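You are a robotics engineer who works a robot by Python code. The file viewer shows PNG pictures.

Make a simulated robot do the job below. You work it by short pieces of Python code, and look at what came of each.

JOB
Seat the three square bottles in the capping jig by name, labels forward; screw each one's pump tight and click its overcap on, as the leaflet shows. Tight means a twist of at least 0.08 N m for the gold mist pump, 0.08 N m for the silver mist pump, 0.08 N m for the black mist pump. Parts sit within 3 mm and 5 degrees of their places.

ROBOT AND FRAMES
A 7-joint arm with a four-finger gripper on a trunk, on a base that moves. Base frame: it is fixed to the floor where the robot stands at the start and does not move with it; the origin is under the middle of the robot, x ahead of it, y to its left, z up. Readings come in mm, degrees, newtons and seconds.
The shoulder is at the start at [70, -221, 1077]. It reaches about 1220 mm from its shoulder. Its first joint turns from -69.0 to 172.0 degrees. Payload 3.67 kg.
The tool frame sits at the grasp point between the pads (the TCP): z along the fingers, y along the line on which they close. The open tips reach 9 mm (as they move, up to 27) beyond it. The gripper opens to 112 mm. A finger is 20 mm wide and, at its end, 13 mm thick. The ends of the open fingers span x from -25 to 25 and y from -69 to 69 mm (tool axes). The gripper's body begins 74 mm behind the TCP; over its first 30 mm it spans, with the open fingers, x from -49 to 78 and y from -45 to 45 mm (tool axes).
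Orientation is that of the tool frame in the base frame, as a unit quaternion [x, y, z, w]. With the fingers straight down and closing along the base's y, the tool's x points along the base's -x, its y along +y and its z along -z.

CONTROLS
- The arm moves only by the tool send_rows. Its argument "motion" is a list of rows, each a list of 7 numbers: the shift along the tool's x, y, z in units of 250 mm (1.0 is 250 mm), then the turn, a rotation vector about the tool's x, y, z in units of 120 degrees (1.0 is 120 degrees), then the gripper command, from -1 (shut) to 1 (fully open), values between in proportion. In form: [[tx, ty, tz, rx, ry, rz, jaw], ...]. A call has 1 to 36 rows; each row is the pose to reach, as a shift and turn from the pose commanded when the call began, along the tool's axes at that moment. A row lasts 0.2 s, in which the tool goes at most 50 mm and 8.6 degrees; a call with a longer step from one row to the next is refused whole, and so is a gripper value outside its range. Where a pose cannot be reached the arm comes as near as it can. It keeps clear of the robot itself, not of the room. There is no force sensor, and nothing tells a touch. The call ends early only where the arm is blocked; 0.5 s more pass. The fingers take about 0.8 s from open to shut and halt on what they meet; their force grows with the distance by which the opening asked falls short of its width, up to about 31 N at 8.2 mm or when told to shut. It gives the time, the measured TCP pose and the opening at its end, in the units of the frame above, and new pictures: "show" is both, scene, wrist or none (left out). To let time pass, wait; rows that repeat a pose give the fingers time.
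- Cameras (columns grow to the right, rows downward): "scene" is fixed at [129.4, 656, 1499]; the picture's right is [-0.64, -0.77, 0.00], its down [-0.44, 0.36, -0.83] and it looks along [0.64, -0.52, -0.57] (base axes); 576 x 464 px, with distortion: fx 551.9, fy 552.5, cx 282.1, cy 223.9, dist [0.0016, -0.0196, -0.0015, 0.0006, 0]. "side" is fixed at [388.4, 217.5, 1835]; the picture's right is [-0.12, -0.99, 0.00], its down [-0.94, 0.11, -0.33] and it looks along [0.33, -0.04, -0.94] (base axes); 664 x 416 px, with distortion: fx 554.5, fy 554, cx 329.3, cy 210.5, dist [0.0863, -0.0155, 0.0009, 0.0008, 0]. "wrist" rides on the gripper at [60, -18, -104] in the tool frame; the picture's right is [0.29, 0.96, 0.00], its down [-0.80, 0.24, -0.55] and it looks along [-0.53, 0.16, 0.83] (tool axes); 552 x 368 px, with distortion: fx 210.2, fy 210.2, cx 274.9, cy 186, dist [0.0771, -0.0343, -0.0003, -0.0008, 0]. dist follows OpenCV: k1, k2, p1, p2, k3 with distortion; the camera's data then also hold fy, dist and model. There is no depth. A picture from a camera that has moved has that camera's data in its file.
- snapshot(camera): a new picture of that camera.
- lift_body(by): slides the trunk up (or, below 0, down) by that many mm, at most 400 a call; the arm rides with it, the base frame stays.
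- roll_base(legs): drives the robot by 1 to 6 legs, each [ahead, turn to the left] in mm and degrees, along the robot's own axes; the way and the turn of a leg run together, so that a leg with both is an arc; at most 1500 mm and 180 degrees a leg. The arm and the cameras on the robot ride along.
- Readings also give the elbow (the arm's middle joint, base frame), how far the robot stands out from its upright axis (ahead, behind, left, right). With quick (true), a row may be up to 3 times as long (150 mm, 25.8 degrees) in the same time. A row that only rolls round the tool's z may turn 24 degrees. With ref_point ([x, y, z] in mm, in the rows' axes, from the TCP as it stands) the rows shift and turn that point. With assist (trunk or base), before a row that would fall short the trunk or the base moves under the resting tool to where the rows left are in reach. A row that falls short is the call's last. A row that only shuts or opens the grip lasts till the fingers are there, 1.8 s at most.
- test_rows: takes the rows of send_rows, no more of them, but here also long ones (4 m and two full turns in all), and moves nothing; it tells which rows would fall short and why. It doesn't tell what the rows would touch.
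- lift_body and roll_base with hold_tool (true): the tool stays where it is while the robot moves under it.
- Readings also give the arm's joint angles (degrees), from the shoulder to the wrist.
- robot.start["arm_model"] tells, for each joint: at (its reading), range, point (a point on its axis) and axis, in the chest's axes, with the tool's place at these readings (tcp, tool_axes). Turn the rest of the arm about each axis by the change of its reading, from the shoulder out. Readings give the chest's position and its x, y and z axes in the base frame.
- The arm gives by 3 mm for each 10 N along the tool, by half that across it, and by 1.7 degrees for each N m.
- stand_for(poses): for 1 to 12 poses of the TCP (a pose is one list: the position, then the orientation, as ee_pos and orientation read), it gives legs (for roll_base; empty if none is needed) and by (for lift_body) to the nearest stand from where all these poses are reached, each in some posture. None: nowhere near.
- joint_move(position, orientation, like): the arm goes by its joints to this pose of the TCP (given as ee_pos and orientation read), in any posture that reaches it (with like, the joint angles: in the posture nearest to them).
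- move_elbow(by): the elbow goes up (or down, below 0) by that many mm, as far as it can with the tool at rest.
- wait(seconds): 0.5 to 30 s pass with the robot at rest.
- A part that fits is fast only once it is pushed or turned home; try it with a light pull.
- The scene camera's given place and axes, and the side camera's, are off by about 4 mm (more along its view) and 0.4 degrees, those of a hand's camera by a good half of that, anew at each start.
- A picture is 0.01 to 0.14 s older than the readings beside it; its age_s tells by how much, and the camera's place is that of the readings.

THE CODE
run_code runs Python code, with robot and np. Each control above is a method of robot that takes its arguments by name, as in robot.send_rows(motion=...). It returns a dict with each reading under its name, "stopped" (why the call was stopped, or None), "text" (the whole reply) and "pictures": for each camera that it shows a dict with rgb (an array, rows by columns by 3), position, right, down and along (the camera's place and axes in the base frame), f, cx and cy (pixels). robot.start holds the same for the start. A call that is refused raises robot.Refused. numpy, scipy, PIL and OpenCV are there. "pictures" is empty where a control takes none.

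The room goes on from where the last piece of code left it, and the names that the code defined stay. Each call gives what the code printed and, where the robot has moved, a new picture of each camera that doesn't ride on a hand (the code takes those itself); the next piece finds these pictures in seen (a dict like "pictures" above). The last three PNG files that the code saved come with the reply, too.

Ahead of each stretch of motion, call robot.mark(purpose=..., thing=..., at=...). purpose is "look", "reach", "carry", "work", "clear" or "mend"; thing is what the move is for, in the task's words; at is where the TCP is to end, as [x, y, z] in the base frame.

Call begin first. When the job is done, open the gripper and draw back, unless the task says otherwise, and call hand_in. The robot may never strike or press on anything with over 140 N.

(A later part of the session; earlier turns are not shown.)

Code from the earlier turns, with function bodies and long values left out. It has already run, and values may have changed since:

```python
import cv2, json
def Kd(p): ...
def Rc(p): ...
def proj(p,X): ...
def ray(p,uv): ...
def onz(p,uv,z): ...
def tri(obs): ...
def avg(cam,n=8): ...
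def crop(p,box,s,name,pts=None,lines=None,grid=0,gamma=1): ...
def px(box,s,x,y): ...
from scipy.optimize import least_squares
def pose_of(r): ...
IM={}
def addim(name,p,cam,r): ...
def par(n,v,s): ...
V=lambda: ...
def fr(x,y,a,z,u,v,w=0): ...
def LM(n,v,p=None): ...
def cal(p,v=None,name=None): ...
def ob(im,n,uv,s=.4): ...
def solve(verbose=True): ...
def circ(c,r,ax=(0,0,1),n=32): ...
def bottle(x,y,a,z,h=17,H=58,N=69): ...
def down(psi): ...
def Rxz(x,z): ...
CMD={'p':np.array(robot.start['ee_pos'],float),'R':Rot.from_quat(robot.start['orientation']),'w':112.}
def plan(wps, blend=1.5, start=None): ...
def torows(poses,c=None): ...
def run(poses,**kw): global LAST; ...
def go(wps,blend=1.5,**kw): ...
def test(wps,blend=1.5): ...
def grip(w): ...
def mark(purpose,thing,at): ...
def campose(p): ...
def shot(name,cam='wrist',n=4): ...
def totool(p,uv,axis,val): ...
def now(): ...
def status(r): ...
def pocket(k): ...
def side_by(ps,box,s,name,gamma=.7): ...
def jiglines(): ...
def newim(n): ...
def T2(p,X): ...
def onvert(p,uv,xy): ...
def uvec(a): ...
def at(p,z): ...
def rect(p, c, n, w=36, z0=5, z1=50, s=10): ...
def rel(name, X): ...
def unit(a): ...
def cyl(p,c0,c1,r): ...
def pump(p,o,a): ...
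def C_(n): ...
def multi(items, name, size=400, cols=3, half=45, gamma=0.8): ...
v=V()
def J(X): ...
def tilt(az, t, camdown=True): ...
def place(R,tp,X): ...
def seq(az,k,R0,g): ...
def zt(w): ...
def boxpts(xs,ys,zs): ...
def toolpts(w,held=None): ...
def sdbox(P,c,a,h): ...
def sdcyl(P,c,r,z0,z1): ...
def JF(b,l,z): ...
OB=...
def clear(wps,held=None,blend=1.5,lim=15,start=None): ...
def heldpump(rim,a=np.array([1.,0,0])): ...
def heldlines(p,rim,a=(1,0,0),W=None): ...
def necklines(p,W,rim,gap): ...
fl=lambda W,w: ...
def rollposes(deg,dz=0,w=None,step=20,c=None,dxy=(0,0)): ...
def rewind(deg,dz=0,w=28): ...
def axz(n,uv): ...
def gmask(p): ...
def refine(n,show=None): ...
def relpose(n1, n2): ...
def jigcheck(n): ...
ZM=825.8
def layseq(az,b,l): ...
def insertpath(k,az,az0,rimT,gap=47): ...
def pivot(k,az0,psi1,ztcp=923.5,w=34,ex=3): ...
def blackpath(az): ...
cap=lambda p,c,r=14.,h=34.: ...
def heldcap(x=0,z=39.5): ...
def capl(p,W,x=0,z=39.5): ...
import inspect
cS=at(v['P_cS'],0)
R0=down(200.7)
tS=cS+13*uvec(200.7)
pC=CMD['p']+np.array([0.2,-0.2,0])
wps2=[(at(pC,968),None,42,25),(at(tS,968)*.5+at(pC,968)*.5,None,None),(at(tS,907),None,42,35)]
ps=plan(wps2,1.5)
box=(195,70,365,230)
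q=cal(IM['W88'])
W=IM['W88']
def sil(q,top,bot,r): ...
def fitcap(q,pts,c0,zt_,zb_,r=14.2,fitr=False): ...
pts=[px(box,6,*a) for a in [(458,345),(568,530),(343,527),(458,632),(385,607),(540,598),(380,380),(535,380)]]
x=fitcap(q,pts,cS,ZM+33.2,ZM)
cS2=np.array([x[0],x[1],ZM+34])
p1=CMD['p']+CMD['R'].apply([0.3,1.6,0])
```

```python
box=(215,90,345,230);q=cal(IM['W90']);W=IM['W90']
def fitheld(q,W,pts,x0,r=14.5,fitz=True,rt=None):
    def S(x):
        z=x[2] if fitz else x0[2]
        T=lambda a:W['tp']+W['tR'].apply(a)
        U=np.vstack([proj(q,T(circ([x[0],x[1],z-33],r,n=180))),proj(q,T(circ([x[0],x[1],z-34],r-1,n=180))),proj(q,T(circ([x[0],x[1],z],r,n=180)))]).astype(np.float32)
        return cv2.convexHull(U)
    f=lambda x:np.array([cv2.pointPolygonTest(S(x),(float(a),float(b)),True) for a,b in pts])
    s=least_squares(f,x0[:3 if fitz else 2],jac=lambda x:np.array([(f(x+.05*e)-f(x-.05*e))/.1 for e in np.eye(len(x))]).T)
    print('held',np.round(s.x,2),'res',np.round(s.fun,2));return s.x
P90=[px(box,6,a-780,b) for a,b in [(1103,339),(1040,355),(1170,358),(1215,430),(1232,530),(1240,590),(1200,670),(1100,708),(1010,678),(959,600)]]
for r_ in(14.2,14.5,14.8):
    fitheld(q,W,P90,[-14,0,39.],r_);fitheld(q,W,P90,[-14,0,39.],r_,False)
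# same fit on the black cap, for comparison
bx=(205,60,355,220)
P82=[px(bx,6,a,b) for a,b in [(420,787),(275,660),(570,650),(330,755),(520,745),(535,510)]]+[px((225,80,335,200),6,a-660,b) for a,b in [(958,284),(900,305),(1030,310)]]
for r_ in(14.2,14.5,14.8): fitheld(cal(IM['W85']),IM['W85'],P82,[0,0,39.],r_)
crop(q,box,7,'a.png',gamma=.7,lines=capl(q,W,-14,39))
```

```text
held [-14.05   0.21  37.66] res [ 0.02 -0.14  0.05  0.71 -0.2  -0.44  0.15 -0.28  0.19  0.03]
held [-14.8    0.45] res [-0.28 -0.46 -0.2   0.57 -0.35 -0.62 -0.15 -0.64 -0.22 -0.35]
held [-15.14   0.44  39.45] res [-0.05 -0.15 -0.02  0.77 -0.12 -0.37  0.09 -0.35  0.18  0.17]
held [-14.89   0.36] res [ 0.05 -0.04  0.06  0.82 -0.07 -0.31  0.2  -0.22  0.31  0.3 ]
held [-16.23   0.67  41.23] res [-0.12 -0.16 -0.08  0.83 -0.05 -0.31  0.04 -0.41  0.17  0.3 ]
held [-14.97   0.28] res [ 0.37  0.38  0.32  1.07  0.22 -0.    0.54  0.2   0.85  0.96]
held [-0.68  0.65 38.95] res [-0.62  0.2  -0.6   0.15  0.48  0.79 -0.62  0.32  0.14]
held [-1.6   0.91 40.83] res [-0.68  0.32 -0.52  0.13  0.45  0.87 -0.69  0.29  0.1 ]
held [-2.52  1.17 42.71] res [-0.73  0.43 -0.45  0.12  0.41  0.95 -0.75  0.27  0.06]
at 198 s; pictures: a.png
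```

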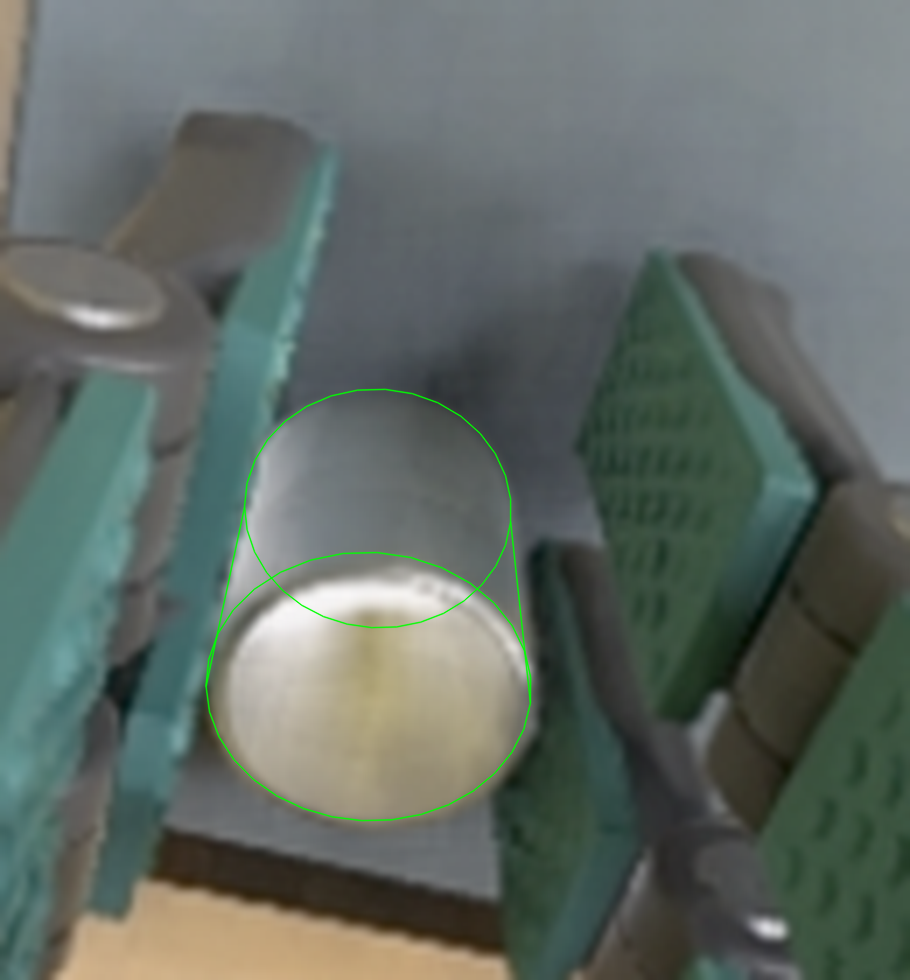

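```python
OB.pop('capS',None)
p1=CMD['p'].copy();f=uvec(200.7)
tL=pocket('L')+14.4*f+np.array([0.5,0.8,0])
wps=[(at(p1+5*f,885),None,None,15),(at(p1+12*f,925),None,None,35),(at(p1*.55+tL*.45,972),None,None),(at(tL,974),None,None,35),(at(tL,963),None,None,12)]
clear(wps,held=heldcap(-14.6,39),lim=22)
mark('carry','silver overcap',at(tL,927))
go(wps)
shot('W91');refine('W91');shot('S91','scene')
W=IM['W91'];q=C_('W91')
crop(q,(225,85,335,220),7,'a.png',gamma=0.7)
crop(q,(250,105,305,165),16,'b.png',gamma=0.8,lines=pump(q,at(pocket('L'),889.5),[0,0,-1])+capl(q,dict(tp=W['tpr'],tR=W['tR']),-14.6,39))
crop(cal(IM['S91']),(295,215,365,305),10,'c.png',gamma=0.8)
```

```text
10 rows; near: {('finger', 'table'): (17.8, 1), ('finger', 'rack'): (5.5, 1), ('held', 'table'): (5.5, 1), ('held', 'rack'): (1.7, 1), ('held', 'silverp'): (8.8, 10), ('finger', 'silverp'): (18.0, 10)}
t 200.4 pos [659.2 112.8 960.4] ee [659.5, 113.1, 962.7] err [ 1.2 -1.2 -2.6] rot err(base) [ 0.01  0.09 -0.14] grip 29.0 J [132.2, 8.6, 52.5, 102.1, -48.6, -59.8, 46.7] stopped None
W91 pts 154 rms 0.12 corr [-0.92 -0.47  1.05 -0.01  0.03  0.07] sd [0.38 0.42 0.18] tcp [658.2 112.3 961.4]
at 200 s; pictures: scene, side, a.png, b.png, c.png
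```

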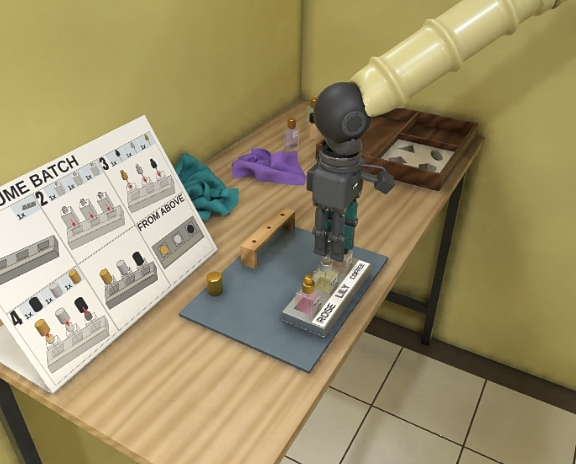

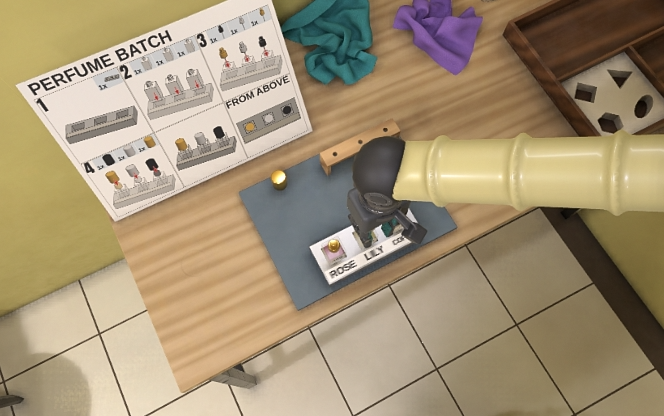

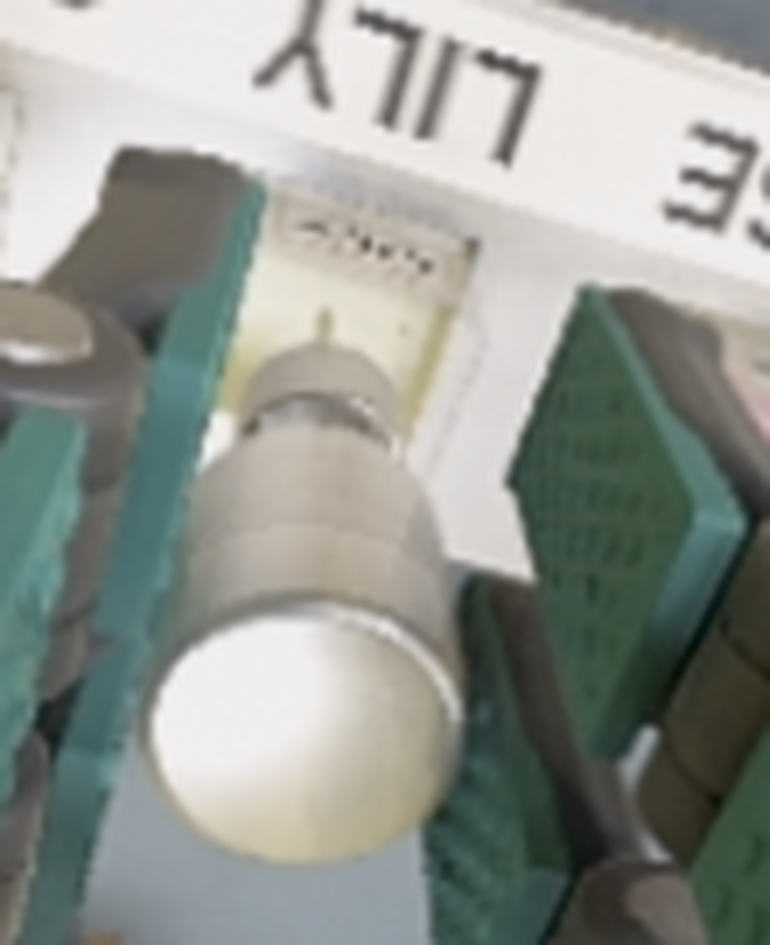

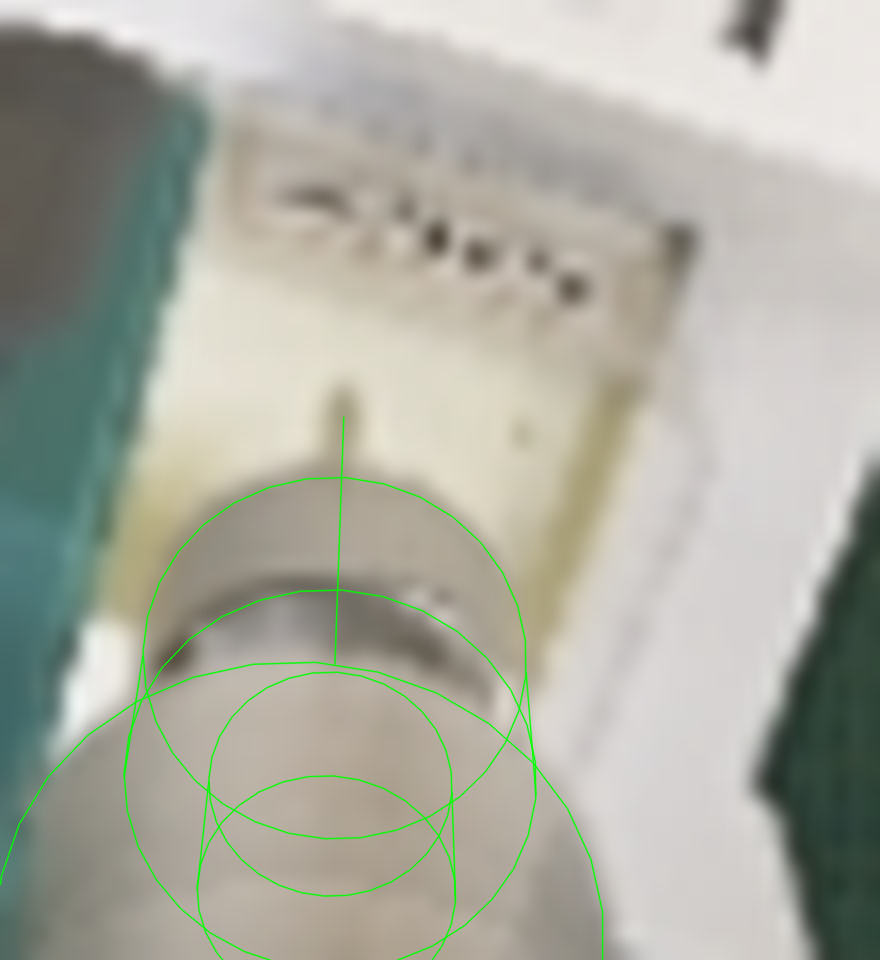

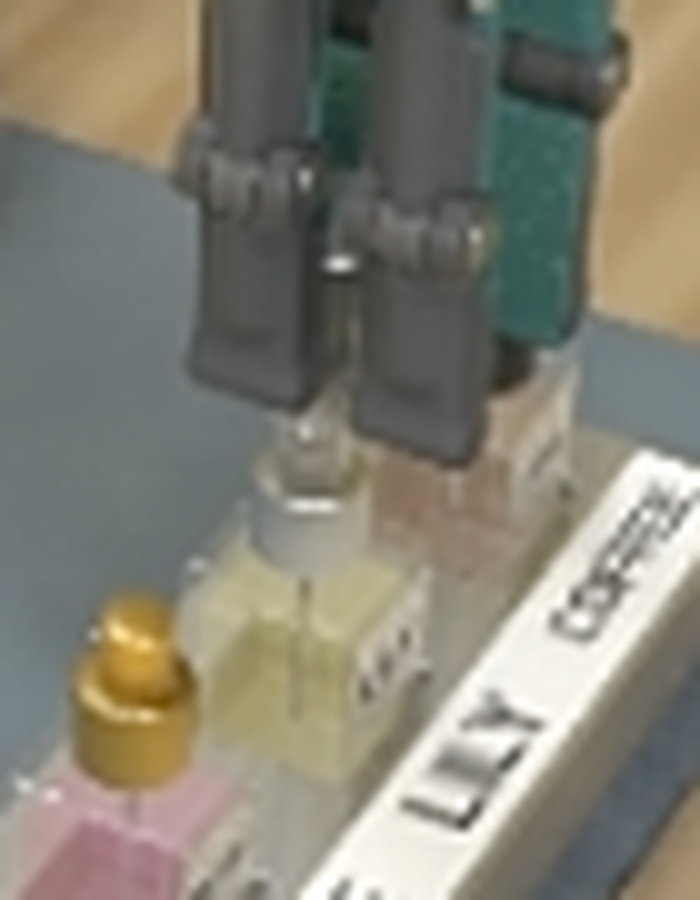

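```python
p0=CMD['p']+np.array([0.3,0.9,0])
go([(at(p0,960),None,None,6),(at(p0,947.5),None,None,6)],blend=1)
shot('W92');t=refine('W92');W=IM['W92']
print('cap axis - pocket',np.round((t+W['tR'].apply([-14.5,0,39])-pocket('L')),1))
side_by([cal(IM['W91']),cal(IM['W92'])],(225,85,335,220),6,'a.png',gamma=0.8)
```

```text
t 201.5 pos [658.9 112.5 946. ] ee [658.2, 114.8, 947.7] err [ 0.6 -2.4 -1.5] rot err(base) [ 0.06 -0.06  0.01] grip 29.0 J [131.3, 8.3, 52.1, 102.5, -49.5, -58.7, 47.3] stopped None
W92 pts 150 rms 0.15 corr [-1.3   0.59  0.63  0.03  0.1  -0.03] sd [0.56 0.43 0.19] tcp [657.4 113.1 946.5]
cap axis - pocket [ 0.1  0.  56.4]
at 202 s; pictures: scene, side, a.png
```

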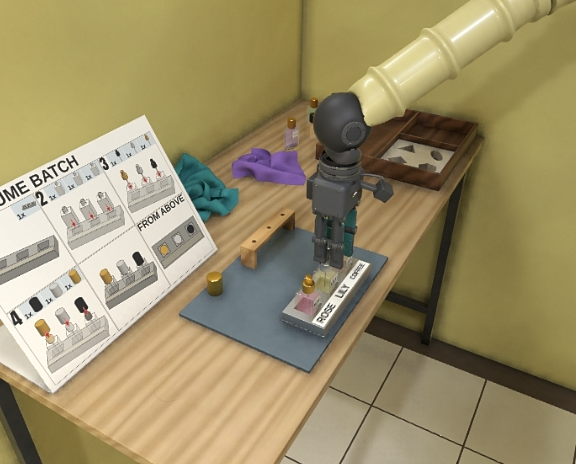

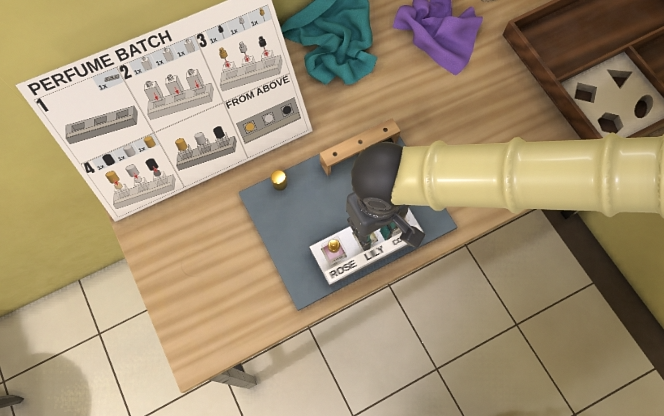

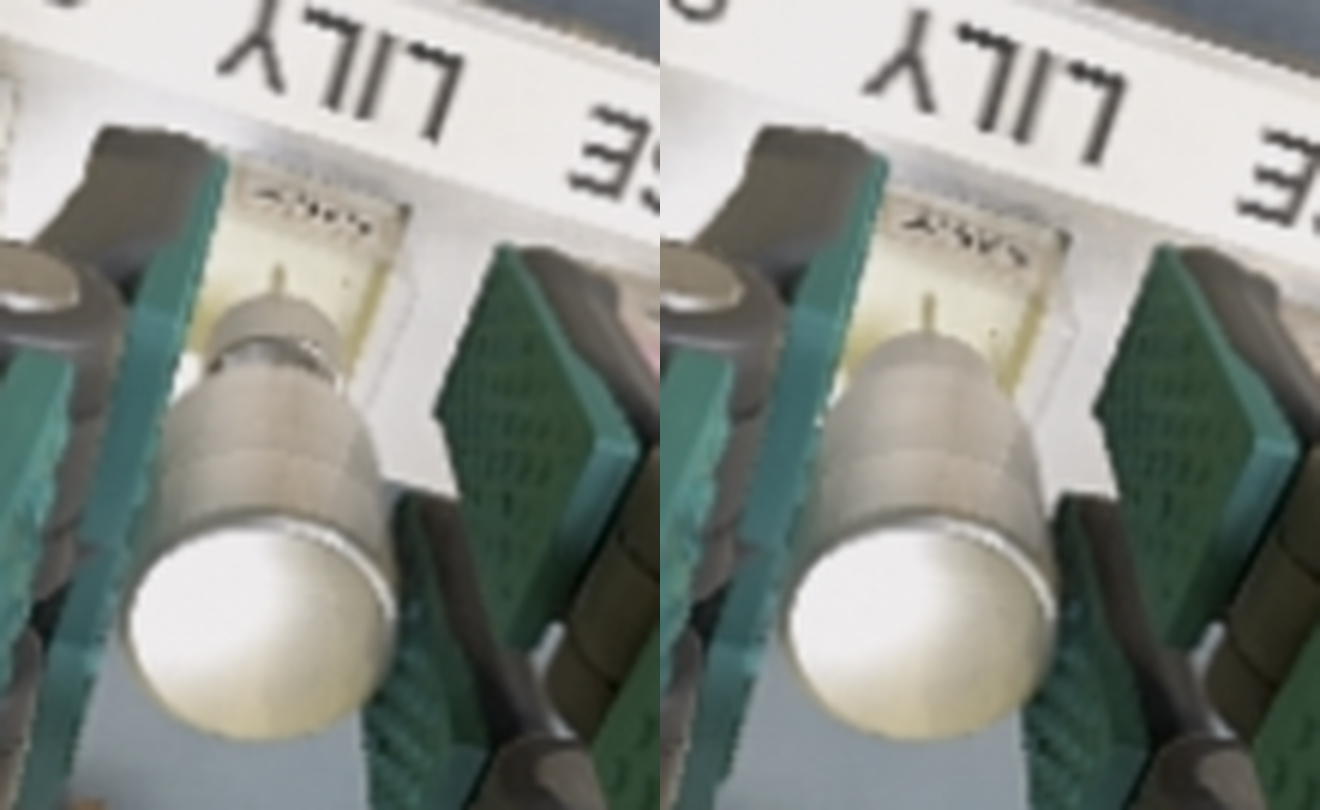

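```python
p0=CMD['p'].copy()
mark('work','silver overcap',at(p0,918))
go([(at(p0,931),None,None,4),(at(p0,918),None,None,2.8)],blend=1)
shot('W93');t=refine('W93');W=IM['W93'];shot('S93','scene')
side_by([cal(IM['W92']),cal(IM['W93'])],(225,85,335,220),6,'a.png',gamma=0.8)
crop(cal(IM['S93']),(295,225,365,305),10,'c.png',gamma=0.8)
```

```text
t 203.7 pos [658.1 113.8 924.6] ee [658.4, 113.3, 925.8] err [-0.2 -1.1  6.6] rot err(base) [ 0.2  -0.4  -0.16] grip 29.0 J [130.2, 7.6, 51.0, 103.1, -51.1, -56.4, 48.5] stopped None
W93 pts 150 rms 0.13 corr [-0.82 -0.87  0.47 -0.02  0.03 -0.  ] sd [0.33 0.39 0.15] tcp [657.3 112.9 925. ]
at 204 s; pictures: scene, side, a.png, c.png
```

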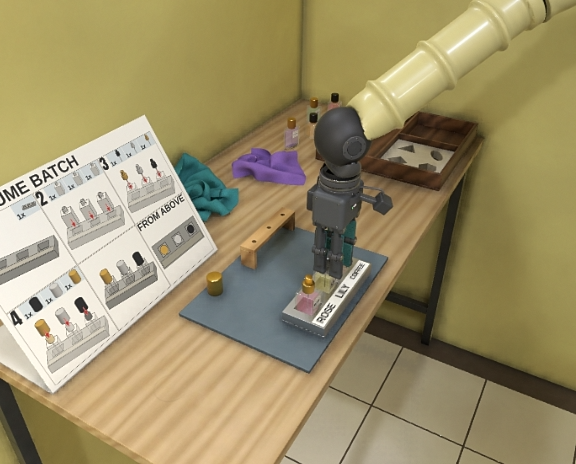

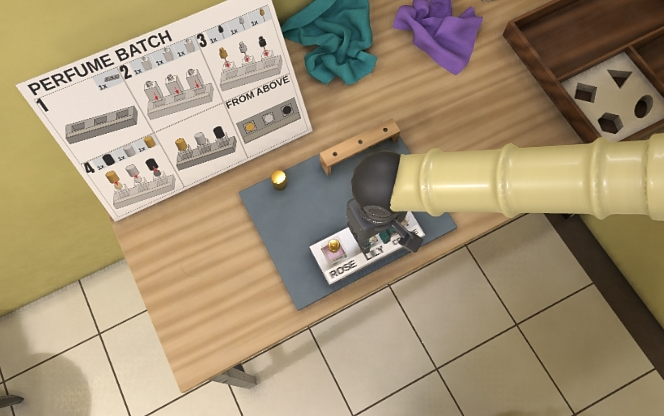

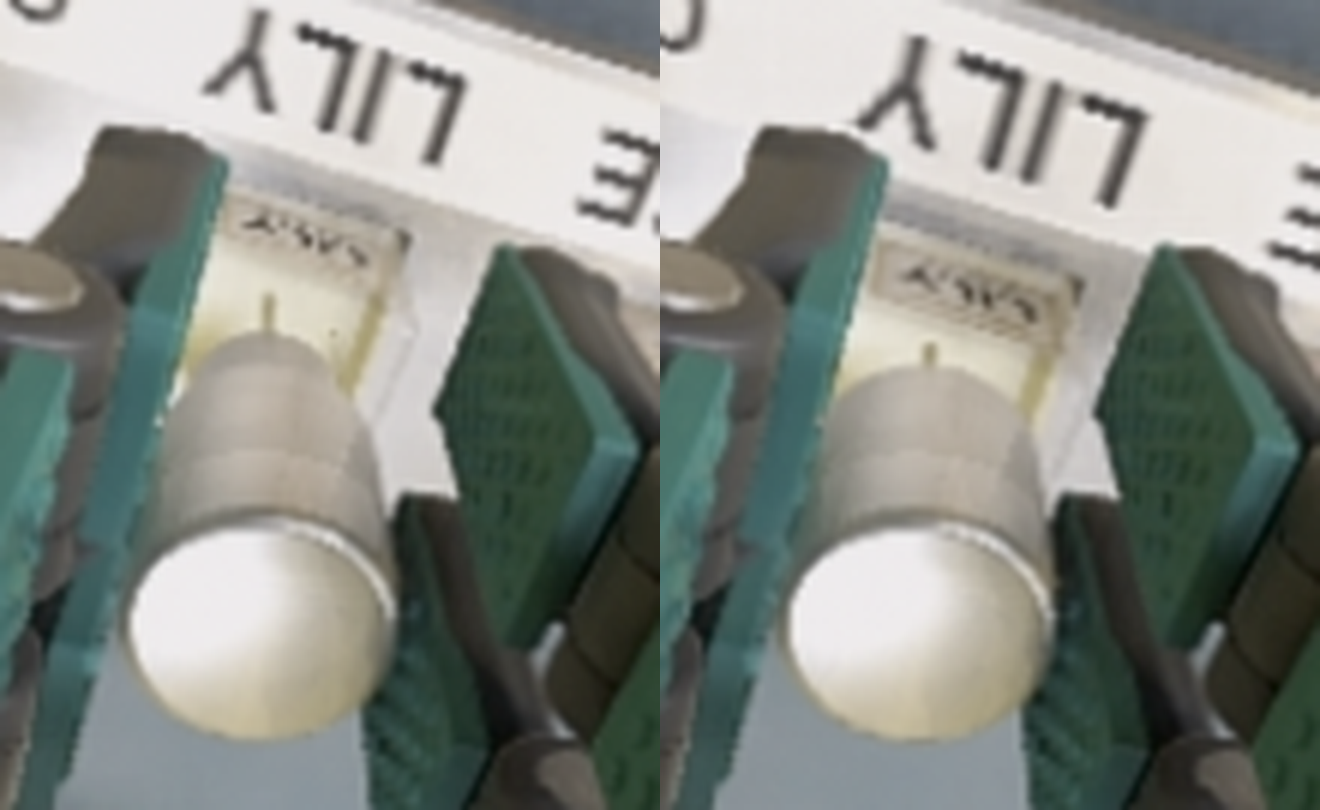

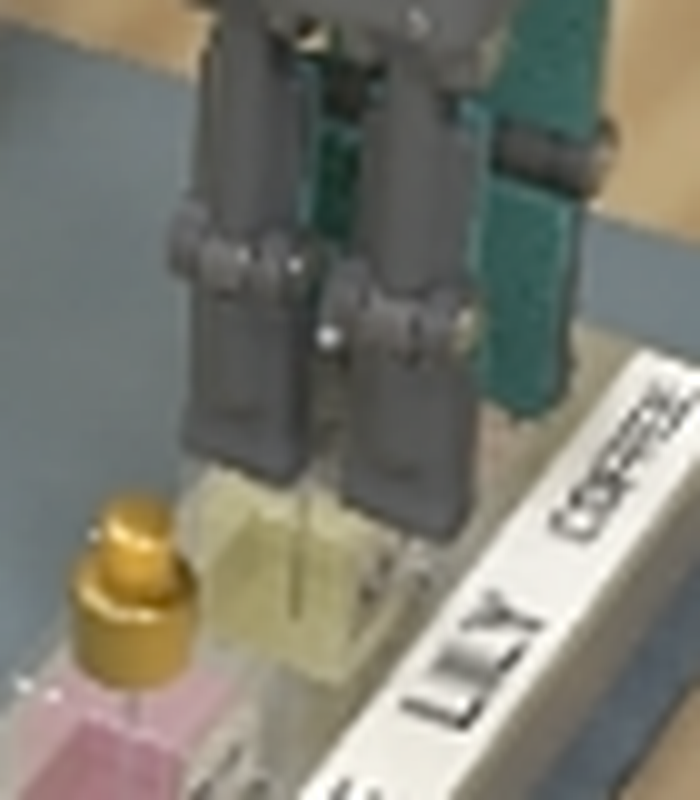

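```python
p0=CMD['p'].copy()
mark('work','silver overcap',at(p0,932))
go([(at(p0,932),None,None,5.)],blend=1)
shot('W94');refine('W94');shot('S94','scene')
side_by([cal(IM['W93']),cal(IM['W94'])],(240,100,315,165),10,'a.png',gamma=0.9)
side_by([cal(IM['S93']),cal(IM['S94'])],(305,255,355,305),14,'b.png',gamma=0.9)
```

```text
t 204.8 pos [657.3 114.4 930.9] ee [657.8, 115.0, 930.7] err [-1.  -0.4 -1.1] rot err(base) [ 0.02  0.03 -0.05] grip 29.0 J [130.6, 7.7, 51.2, 102.8, -50.2, -57.3, 47.8] stopped None
W94 pts 154 rms 0.18 corr [-0.03 -1.26 -0.   -0.03  0.    0.05] sd [0.31 0.43 0.16] tcp [657.2 113.2 930.9]
at 205 s; pictures: scene, side, a.png, b.png
```

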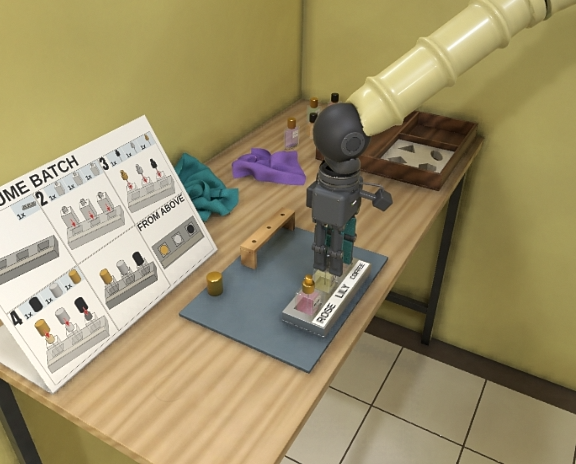

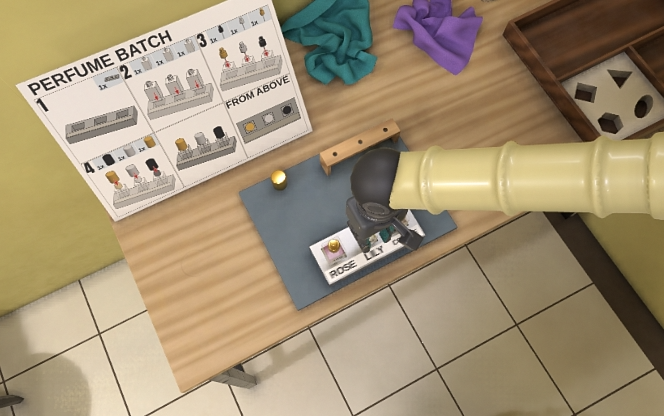

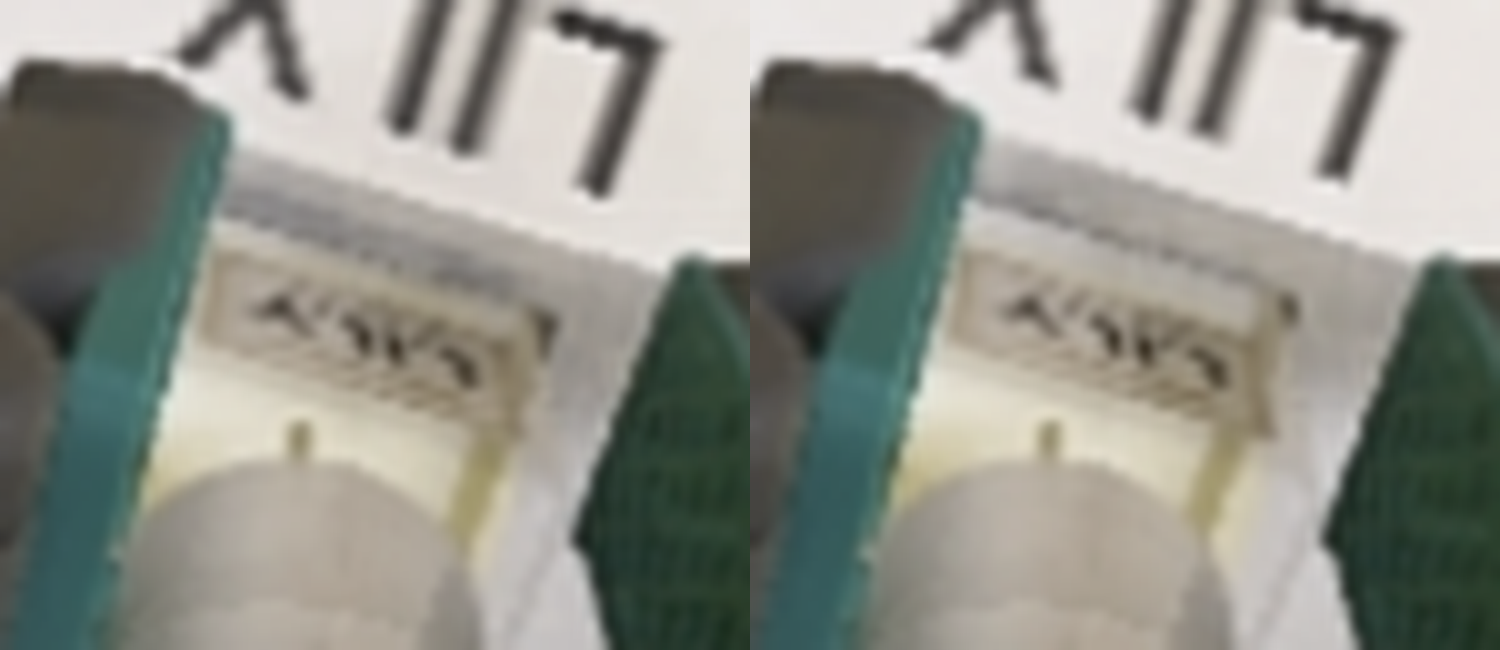

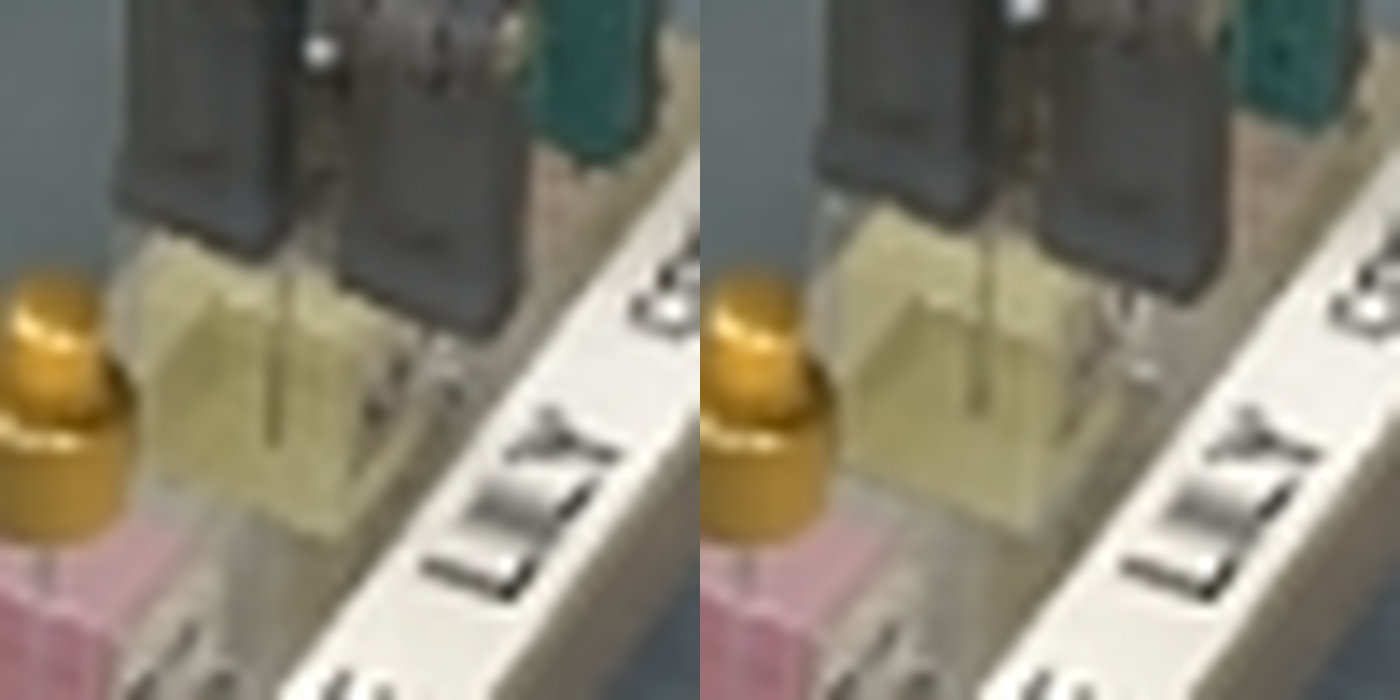

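```python
OB['silverp']=lambda P:sdcyl(P,pocket('L'),14.5,886,922)
cG=at(v['P_cG'],0);pL=CMD['p'].copy()
st=dict(p=at(pL,924.5),R=R0,w=42.)
wpsG=[(at(pL,966),None,42,25),(at(cG,966)*.5+at(pL,966)*.5,None,None),(at(cG,902),None,42,35)]
clear(wpsG,start=st,lim=30)
clear([(at(cG,865.3),None,42,15)],start=dict(p=at(cG,902),R=R0,w=42.),lim=40)
test([(at(pL,966),None,None),(at(cG,966)*.5+at(pL,966)*.5,None,None),(at(cG,902),None,None),(at(cG,865),None,None)])
crop(cal(IM['S94']),(190,255,240,310),12,'a.png',gamma=.8,lines=cap(cal(IM['S94']),cG))
```

```text
10 rows; near: {('finger', 'botR'): (23.1, 1), ('finger', 'botL'): (13.5, 1), ('finger', 'botC'): (24.7, 1), ('finger', 'silverp'): (5.3, 1), ('finger', 'goldp'): (19.3, 1), ('finger', 'blackp'): (17.7, 1), ('finger', 'capG'): (16.1, 10)}
4 rows; near: {('finger', 'capG'): (7.3, 4), ('body', 'leaflet'): (37.1, 4), ('finger', 'table'): (12.8, 4)}
9 rows
every row is in reach
at 205 s; pictures: scene, side, a.png
```

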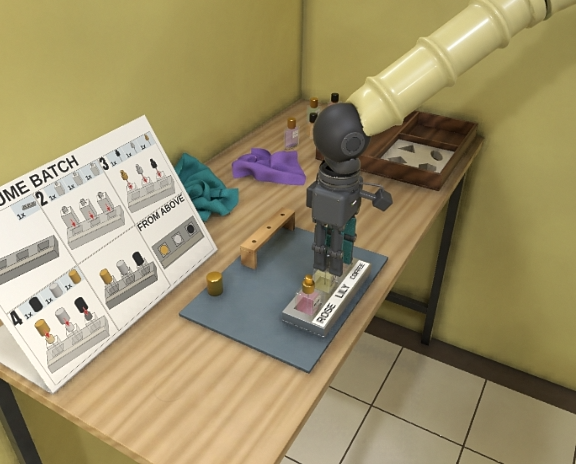

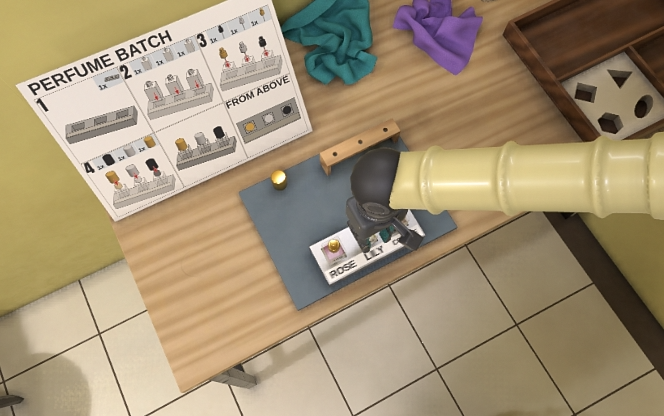

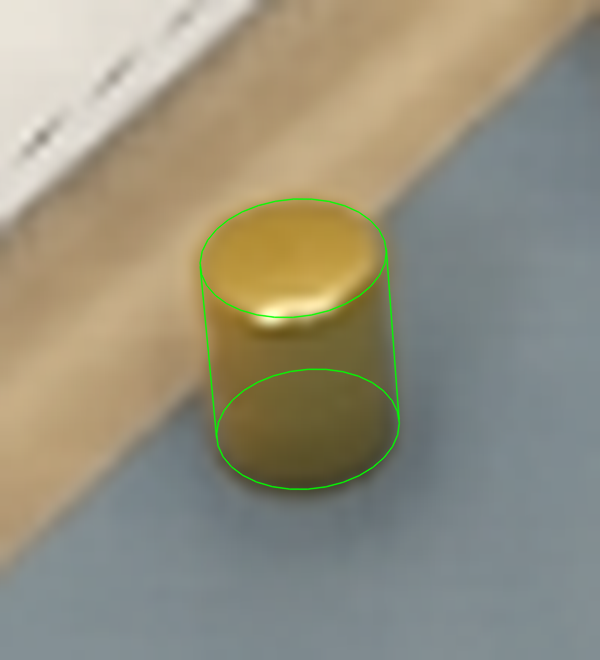

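```python
mark('work','silver overcap',at(pL,924.5))
go([(at(pL,924.5),None,None,4)],blend=1)
mark('clear','silver overcap',at(pL,966))
grip(42)
mark('reach','gold overcap',at(cG,865.3))
go(wpsG)
shot('W95');shot('S95','scene');shot('D95','side')
q=cal(IM['W95'])
crop(q,(195,70,365,230),6,'a.png',gamma=.7,lines=cap(q,cG,14.4))
q=cal(IM['S95'])
crop(q,(290,220,380,335),8,'c.png',gamma=.8,lines=cyl(q,at(pocket('L'),920.2),at(pocket('L'),886.2),14.4))
```

```text
t 205.7 pos [657.7 114.  926.5] ee [657.9, 115.2, 926.6] err [-0.6 -0.9  2. ] rot err(base) [ 0.06 -0.13 -0.12] grip 29.0 J [130.4, 7.4, 50.8, 103.0, -50.5, -56.6, 48.0] stopped None
t 206.3 pos [658.  114.6 924.4] ee [657.7, 113.9, 925.1] err [-0.3 -0.3 -0.1] rot err(base) [ 0.05 -0.24 -0.05] grip 42.2 J [130.4, 7.4, 50.7, 103.1, -50.6, -56.4, 48.1] stopped None
t 208.7 pos [807.2 267.  901.8] ee [806.2, 267.2, 904.1] err [ 0.6  1.6 -0.2] rot err(base) [-0.09 -0.11  0.03] grip 42.2 J [115.6, -9.9, 53.2, 64.6, -46.6, -69.0, 36.6] stopped None
at 209 s; pictures: scene, side, a.png, c.png
```

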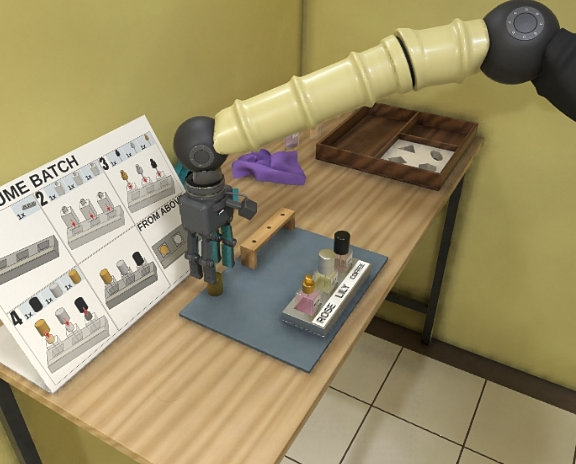

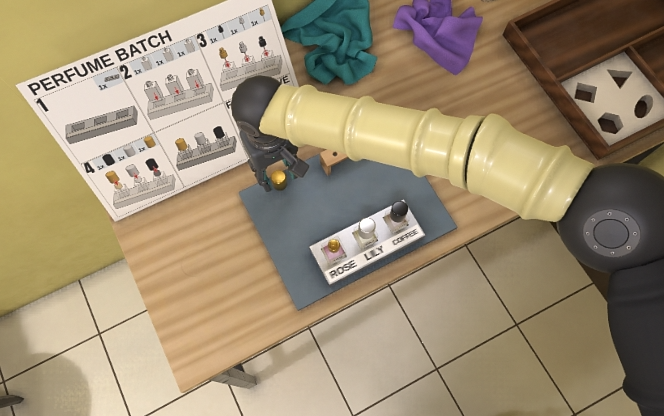

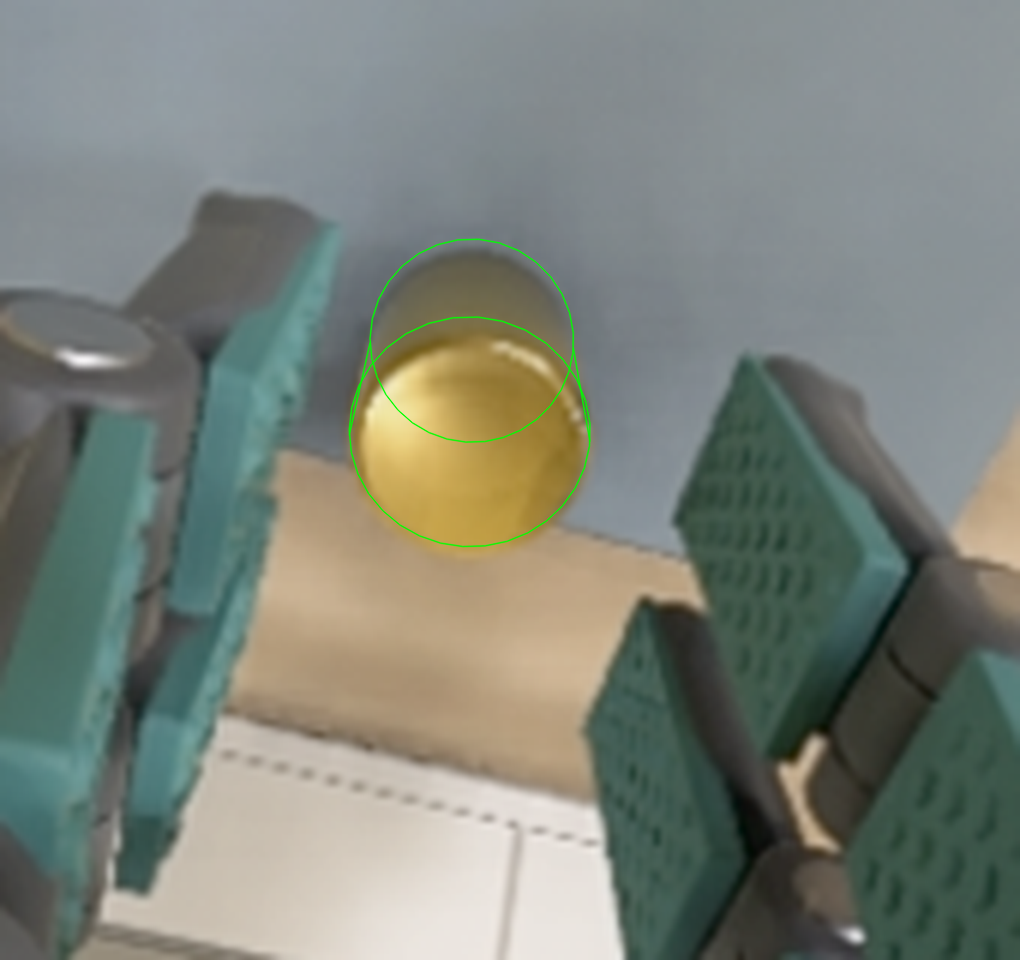

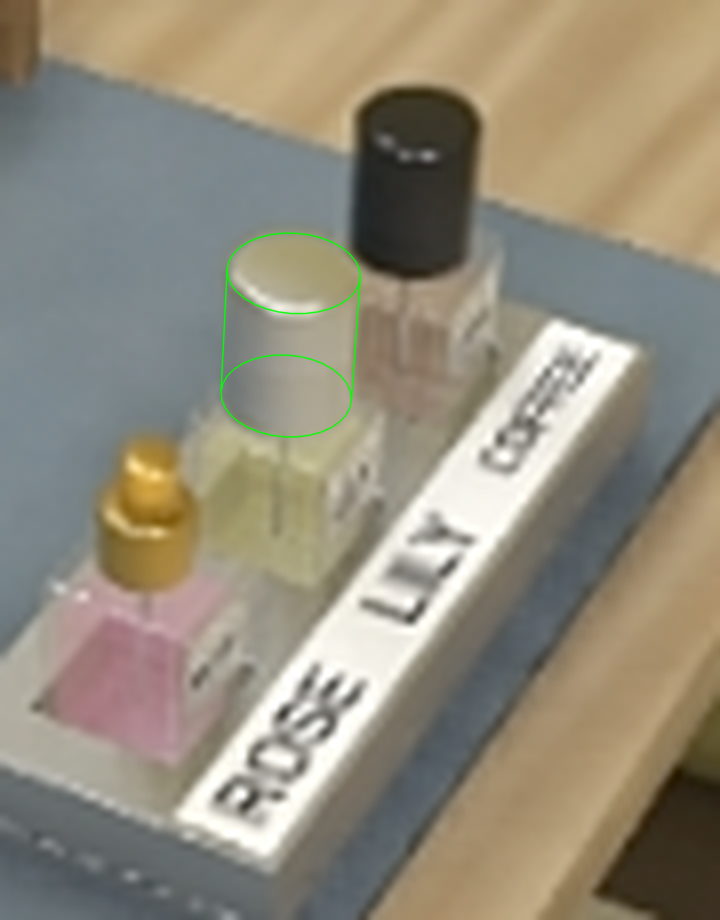

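```python
box=(195,70,365,230);q=cal(IM['W95']);W=IM['W95']
pts=[px(box,6,*a) for a in [(472,248),(591,440),(350,438),(468,556),(385,520),(555,520),(398,282),(548,285)]]
x=fitcap(q,pts,cG,ZM+33.2,ZM,14.4)
d=W['tR'].inv().apply(np.array([x[0],x[1],ZM+34])-W['tp']);print('tool',d)
assert np.abs(d[:2]).max()<4
p1=CMD['p']+CMD['R'].apply([d[0]+0.3,d[1]-0.1,0])
mark('reach','gold overcap',at(p1,865.3))
go([(at(p1,892),None,40,14),(at(p1,865.3),None,38,14)],blend=1.2)
shot('W96')
grip(17)
shot('W97');shot('S97','scene')
side_by([cal(IM['W96']),cal(IM['W97']),cal(IM['W85'])],(225,90,325,210),5,'a.png',gamma=0.7)
```

```text
fit [807.71 266.32] res [-0.34 -0.25 -0.13 -0.35 -0.07  0.1   0.04  0.06]
tool [-0.18756768 -0.74673935 42.03413445]
t 210.0 pos [804.8 264.4 864.3] ee [805.1, 265.5, 865.0] err [-2.  -0.2 -1. ] rot err(base) [-0.02 -0.13 -0.04] grip 37.9 J [113.5, -10.0, 52.2, 65.4, -48.1, -66.6, 37.5] stopped None
t 210.5 pos [805.  264.4 864.3] ee [805.3, 265.6, 865.0] err [-1.8 -0.2 -1. ] rot err(base) [-0.01 -0.12 -0.04] grip 26.4 J [113.5, -10.0, 52.2, 65.4, -48.1, -66.6, 37.4] stopped None
at 211 s; pictures: scene, side, a.png
```

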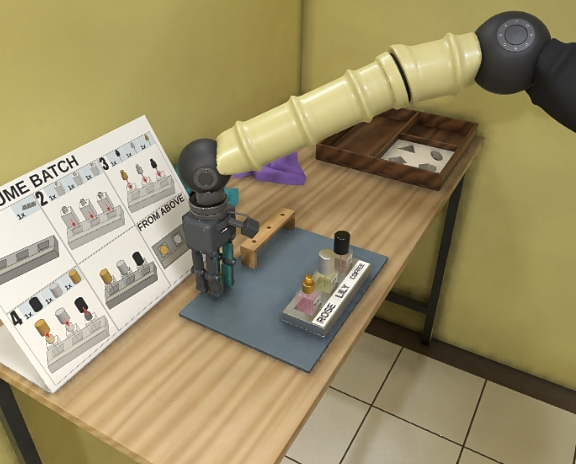

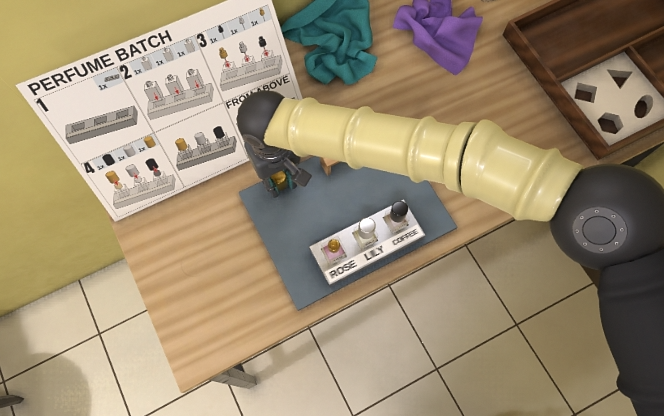

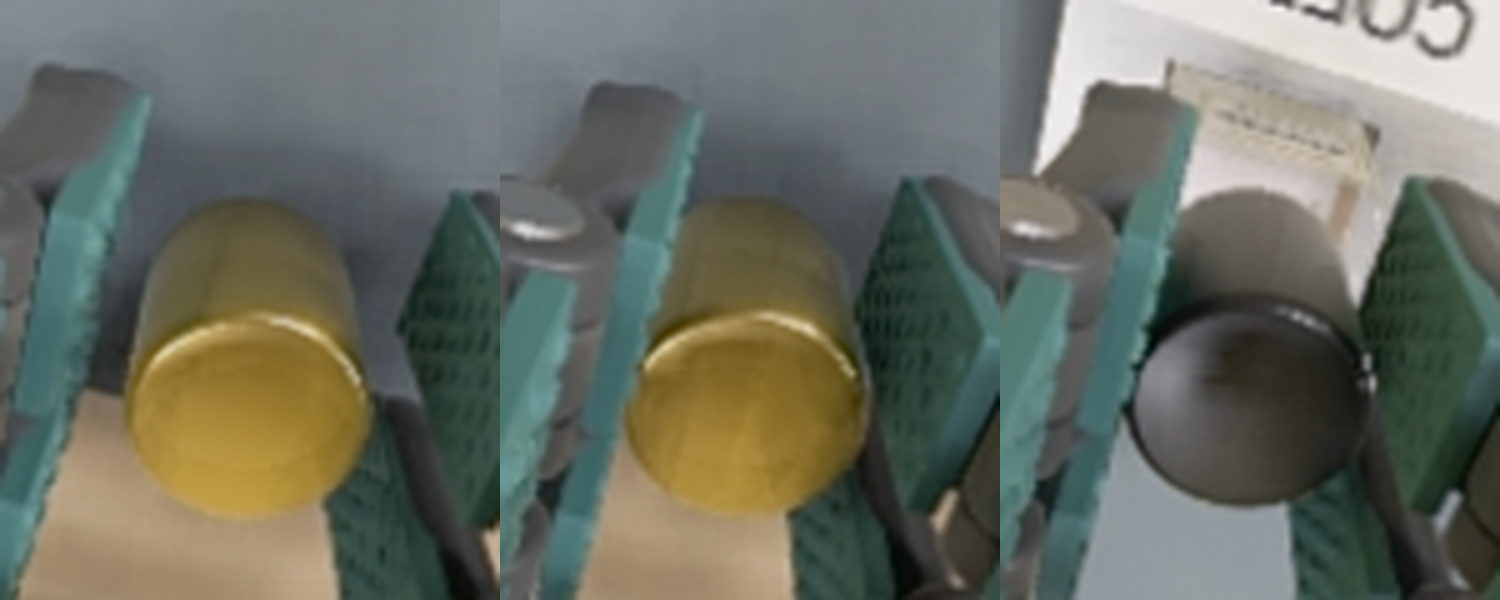

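```python
OB.pop('capG',None)
p1=CMD['p'].copy()
tR_=pocket('R')+2.0*f+np.array([0.8,1.7,0])
wps=[(at(p1,895),None,None,22),(at(p1*.5+tR_*.5,972),None,None),(at(tR_,974),None,None,35),(at(tR_,963),None,None,12)]
clear(wps,held=heldcap(-2,39),lim=25)
mark('carry','gold overcap',at(tR_,925))
go(wps)
shot('W98');t=refine('W98');shot('S98','scene')
W=IM['W98'];q=C_('W98')
crop(q,(225,80,335,210),7,'a.png',gamma=0.7,lines=capl(q,dict(tp=W['tpr'],tR=W['tR']),-2,39))
crop(q,(250,98,305,158),16,'b.png',gamma=0.8,lines=pump(q,at(pocket('R'),889.),[0,0,-1])+capl(q,dict(tp=W['tpr'],tR=W['tR']),-2,39))
print('cap axis - pocket',np.round((t+W['tR'].apply([-2,0.3,39])-pocket('R')),1))
```

```text
10 rows; near: {('finger', 'table'): (19.3, 1), ('held', 'table'): (7.0, 1), ('held', 'goldp'): (8.3, 10), ('finger', 'goldp'): (18.0, 10), ('held', 'botR'): (25.0, 10)}
t 213.0 pos [646.7 179.8 962.7] ee [646.4, 177.7, 963.7] err [-0.2 -0.3 -0.3] rot err(base) [0.02 0.1  0.03] grip 26.4 J [131.2, 2.8, 55.3, 98.1, -47.0, -60.6, 49.5] stopped None
W98 pts 143 rms 0.23 corr [-0.62 -2.37  0.89 -0.01 -0.09  0.  ] sd [0.49 0.44 0.26] tcp [646.2 177.4 963.7]
cap axis - pocket [-0.  -0.7 73.5]
at 213 s; pictures: scene, side, a.png, b.png
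```

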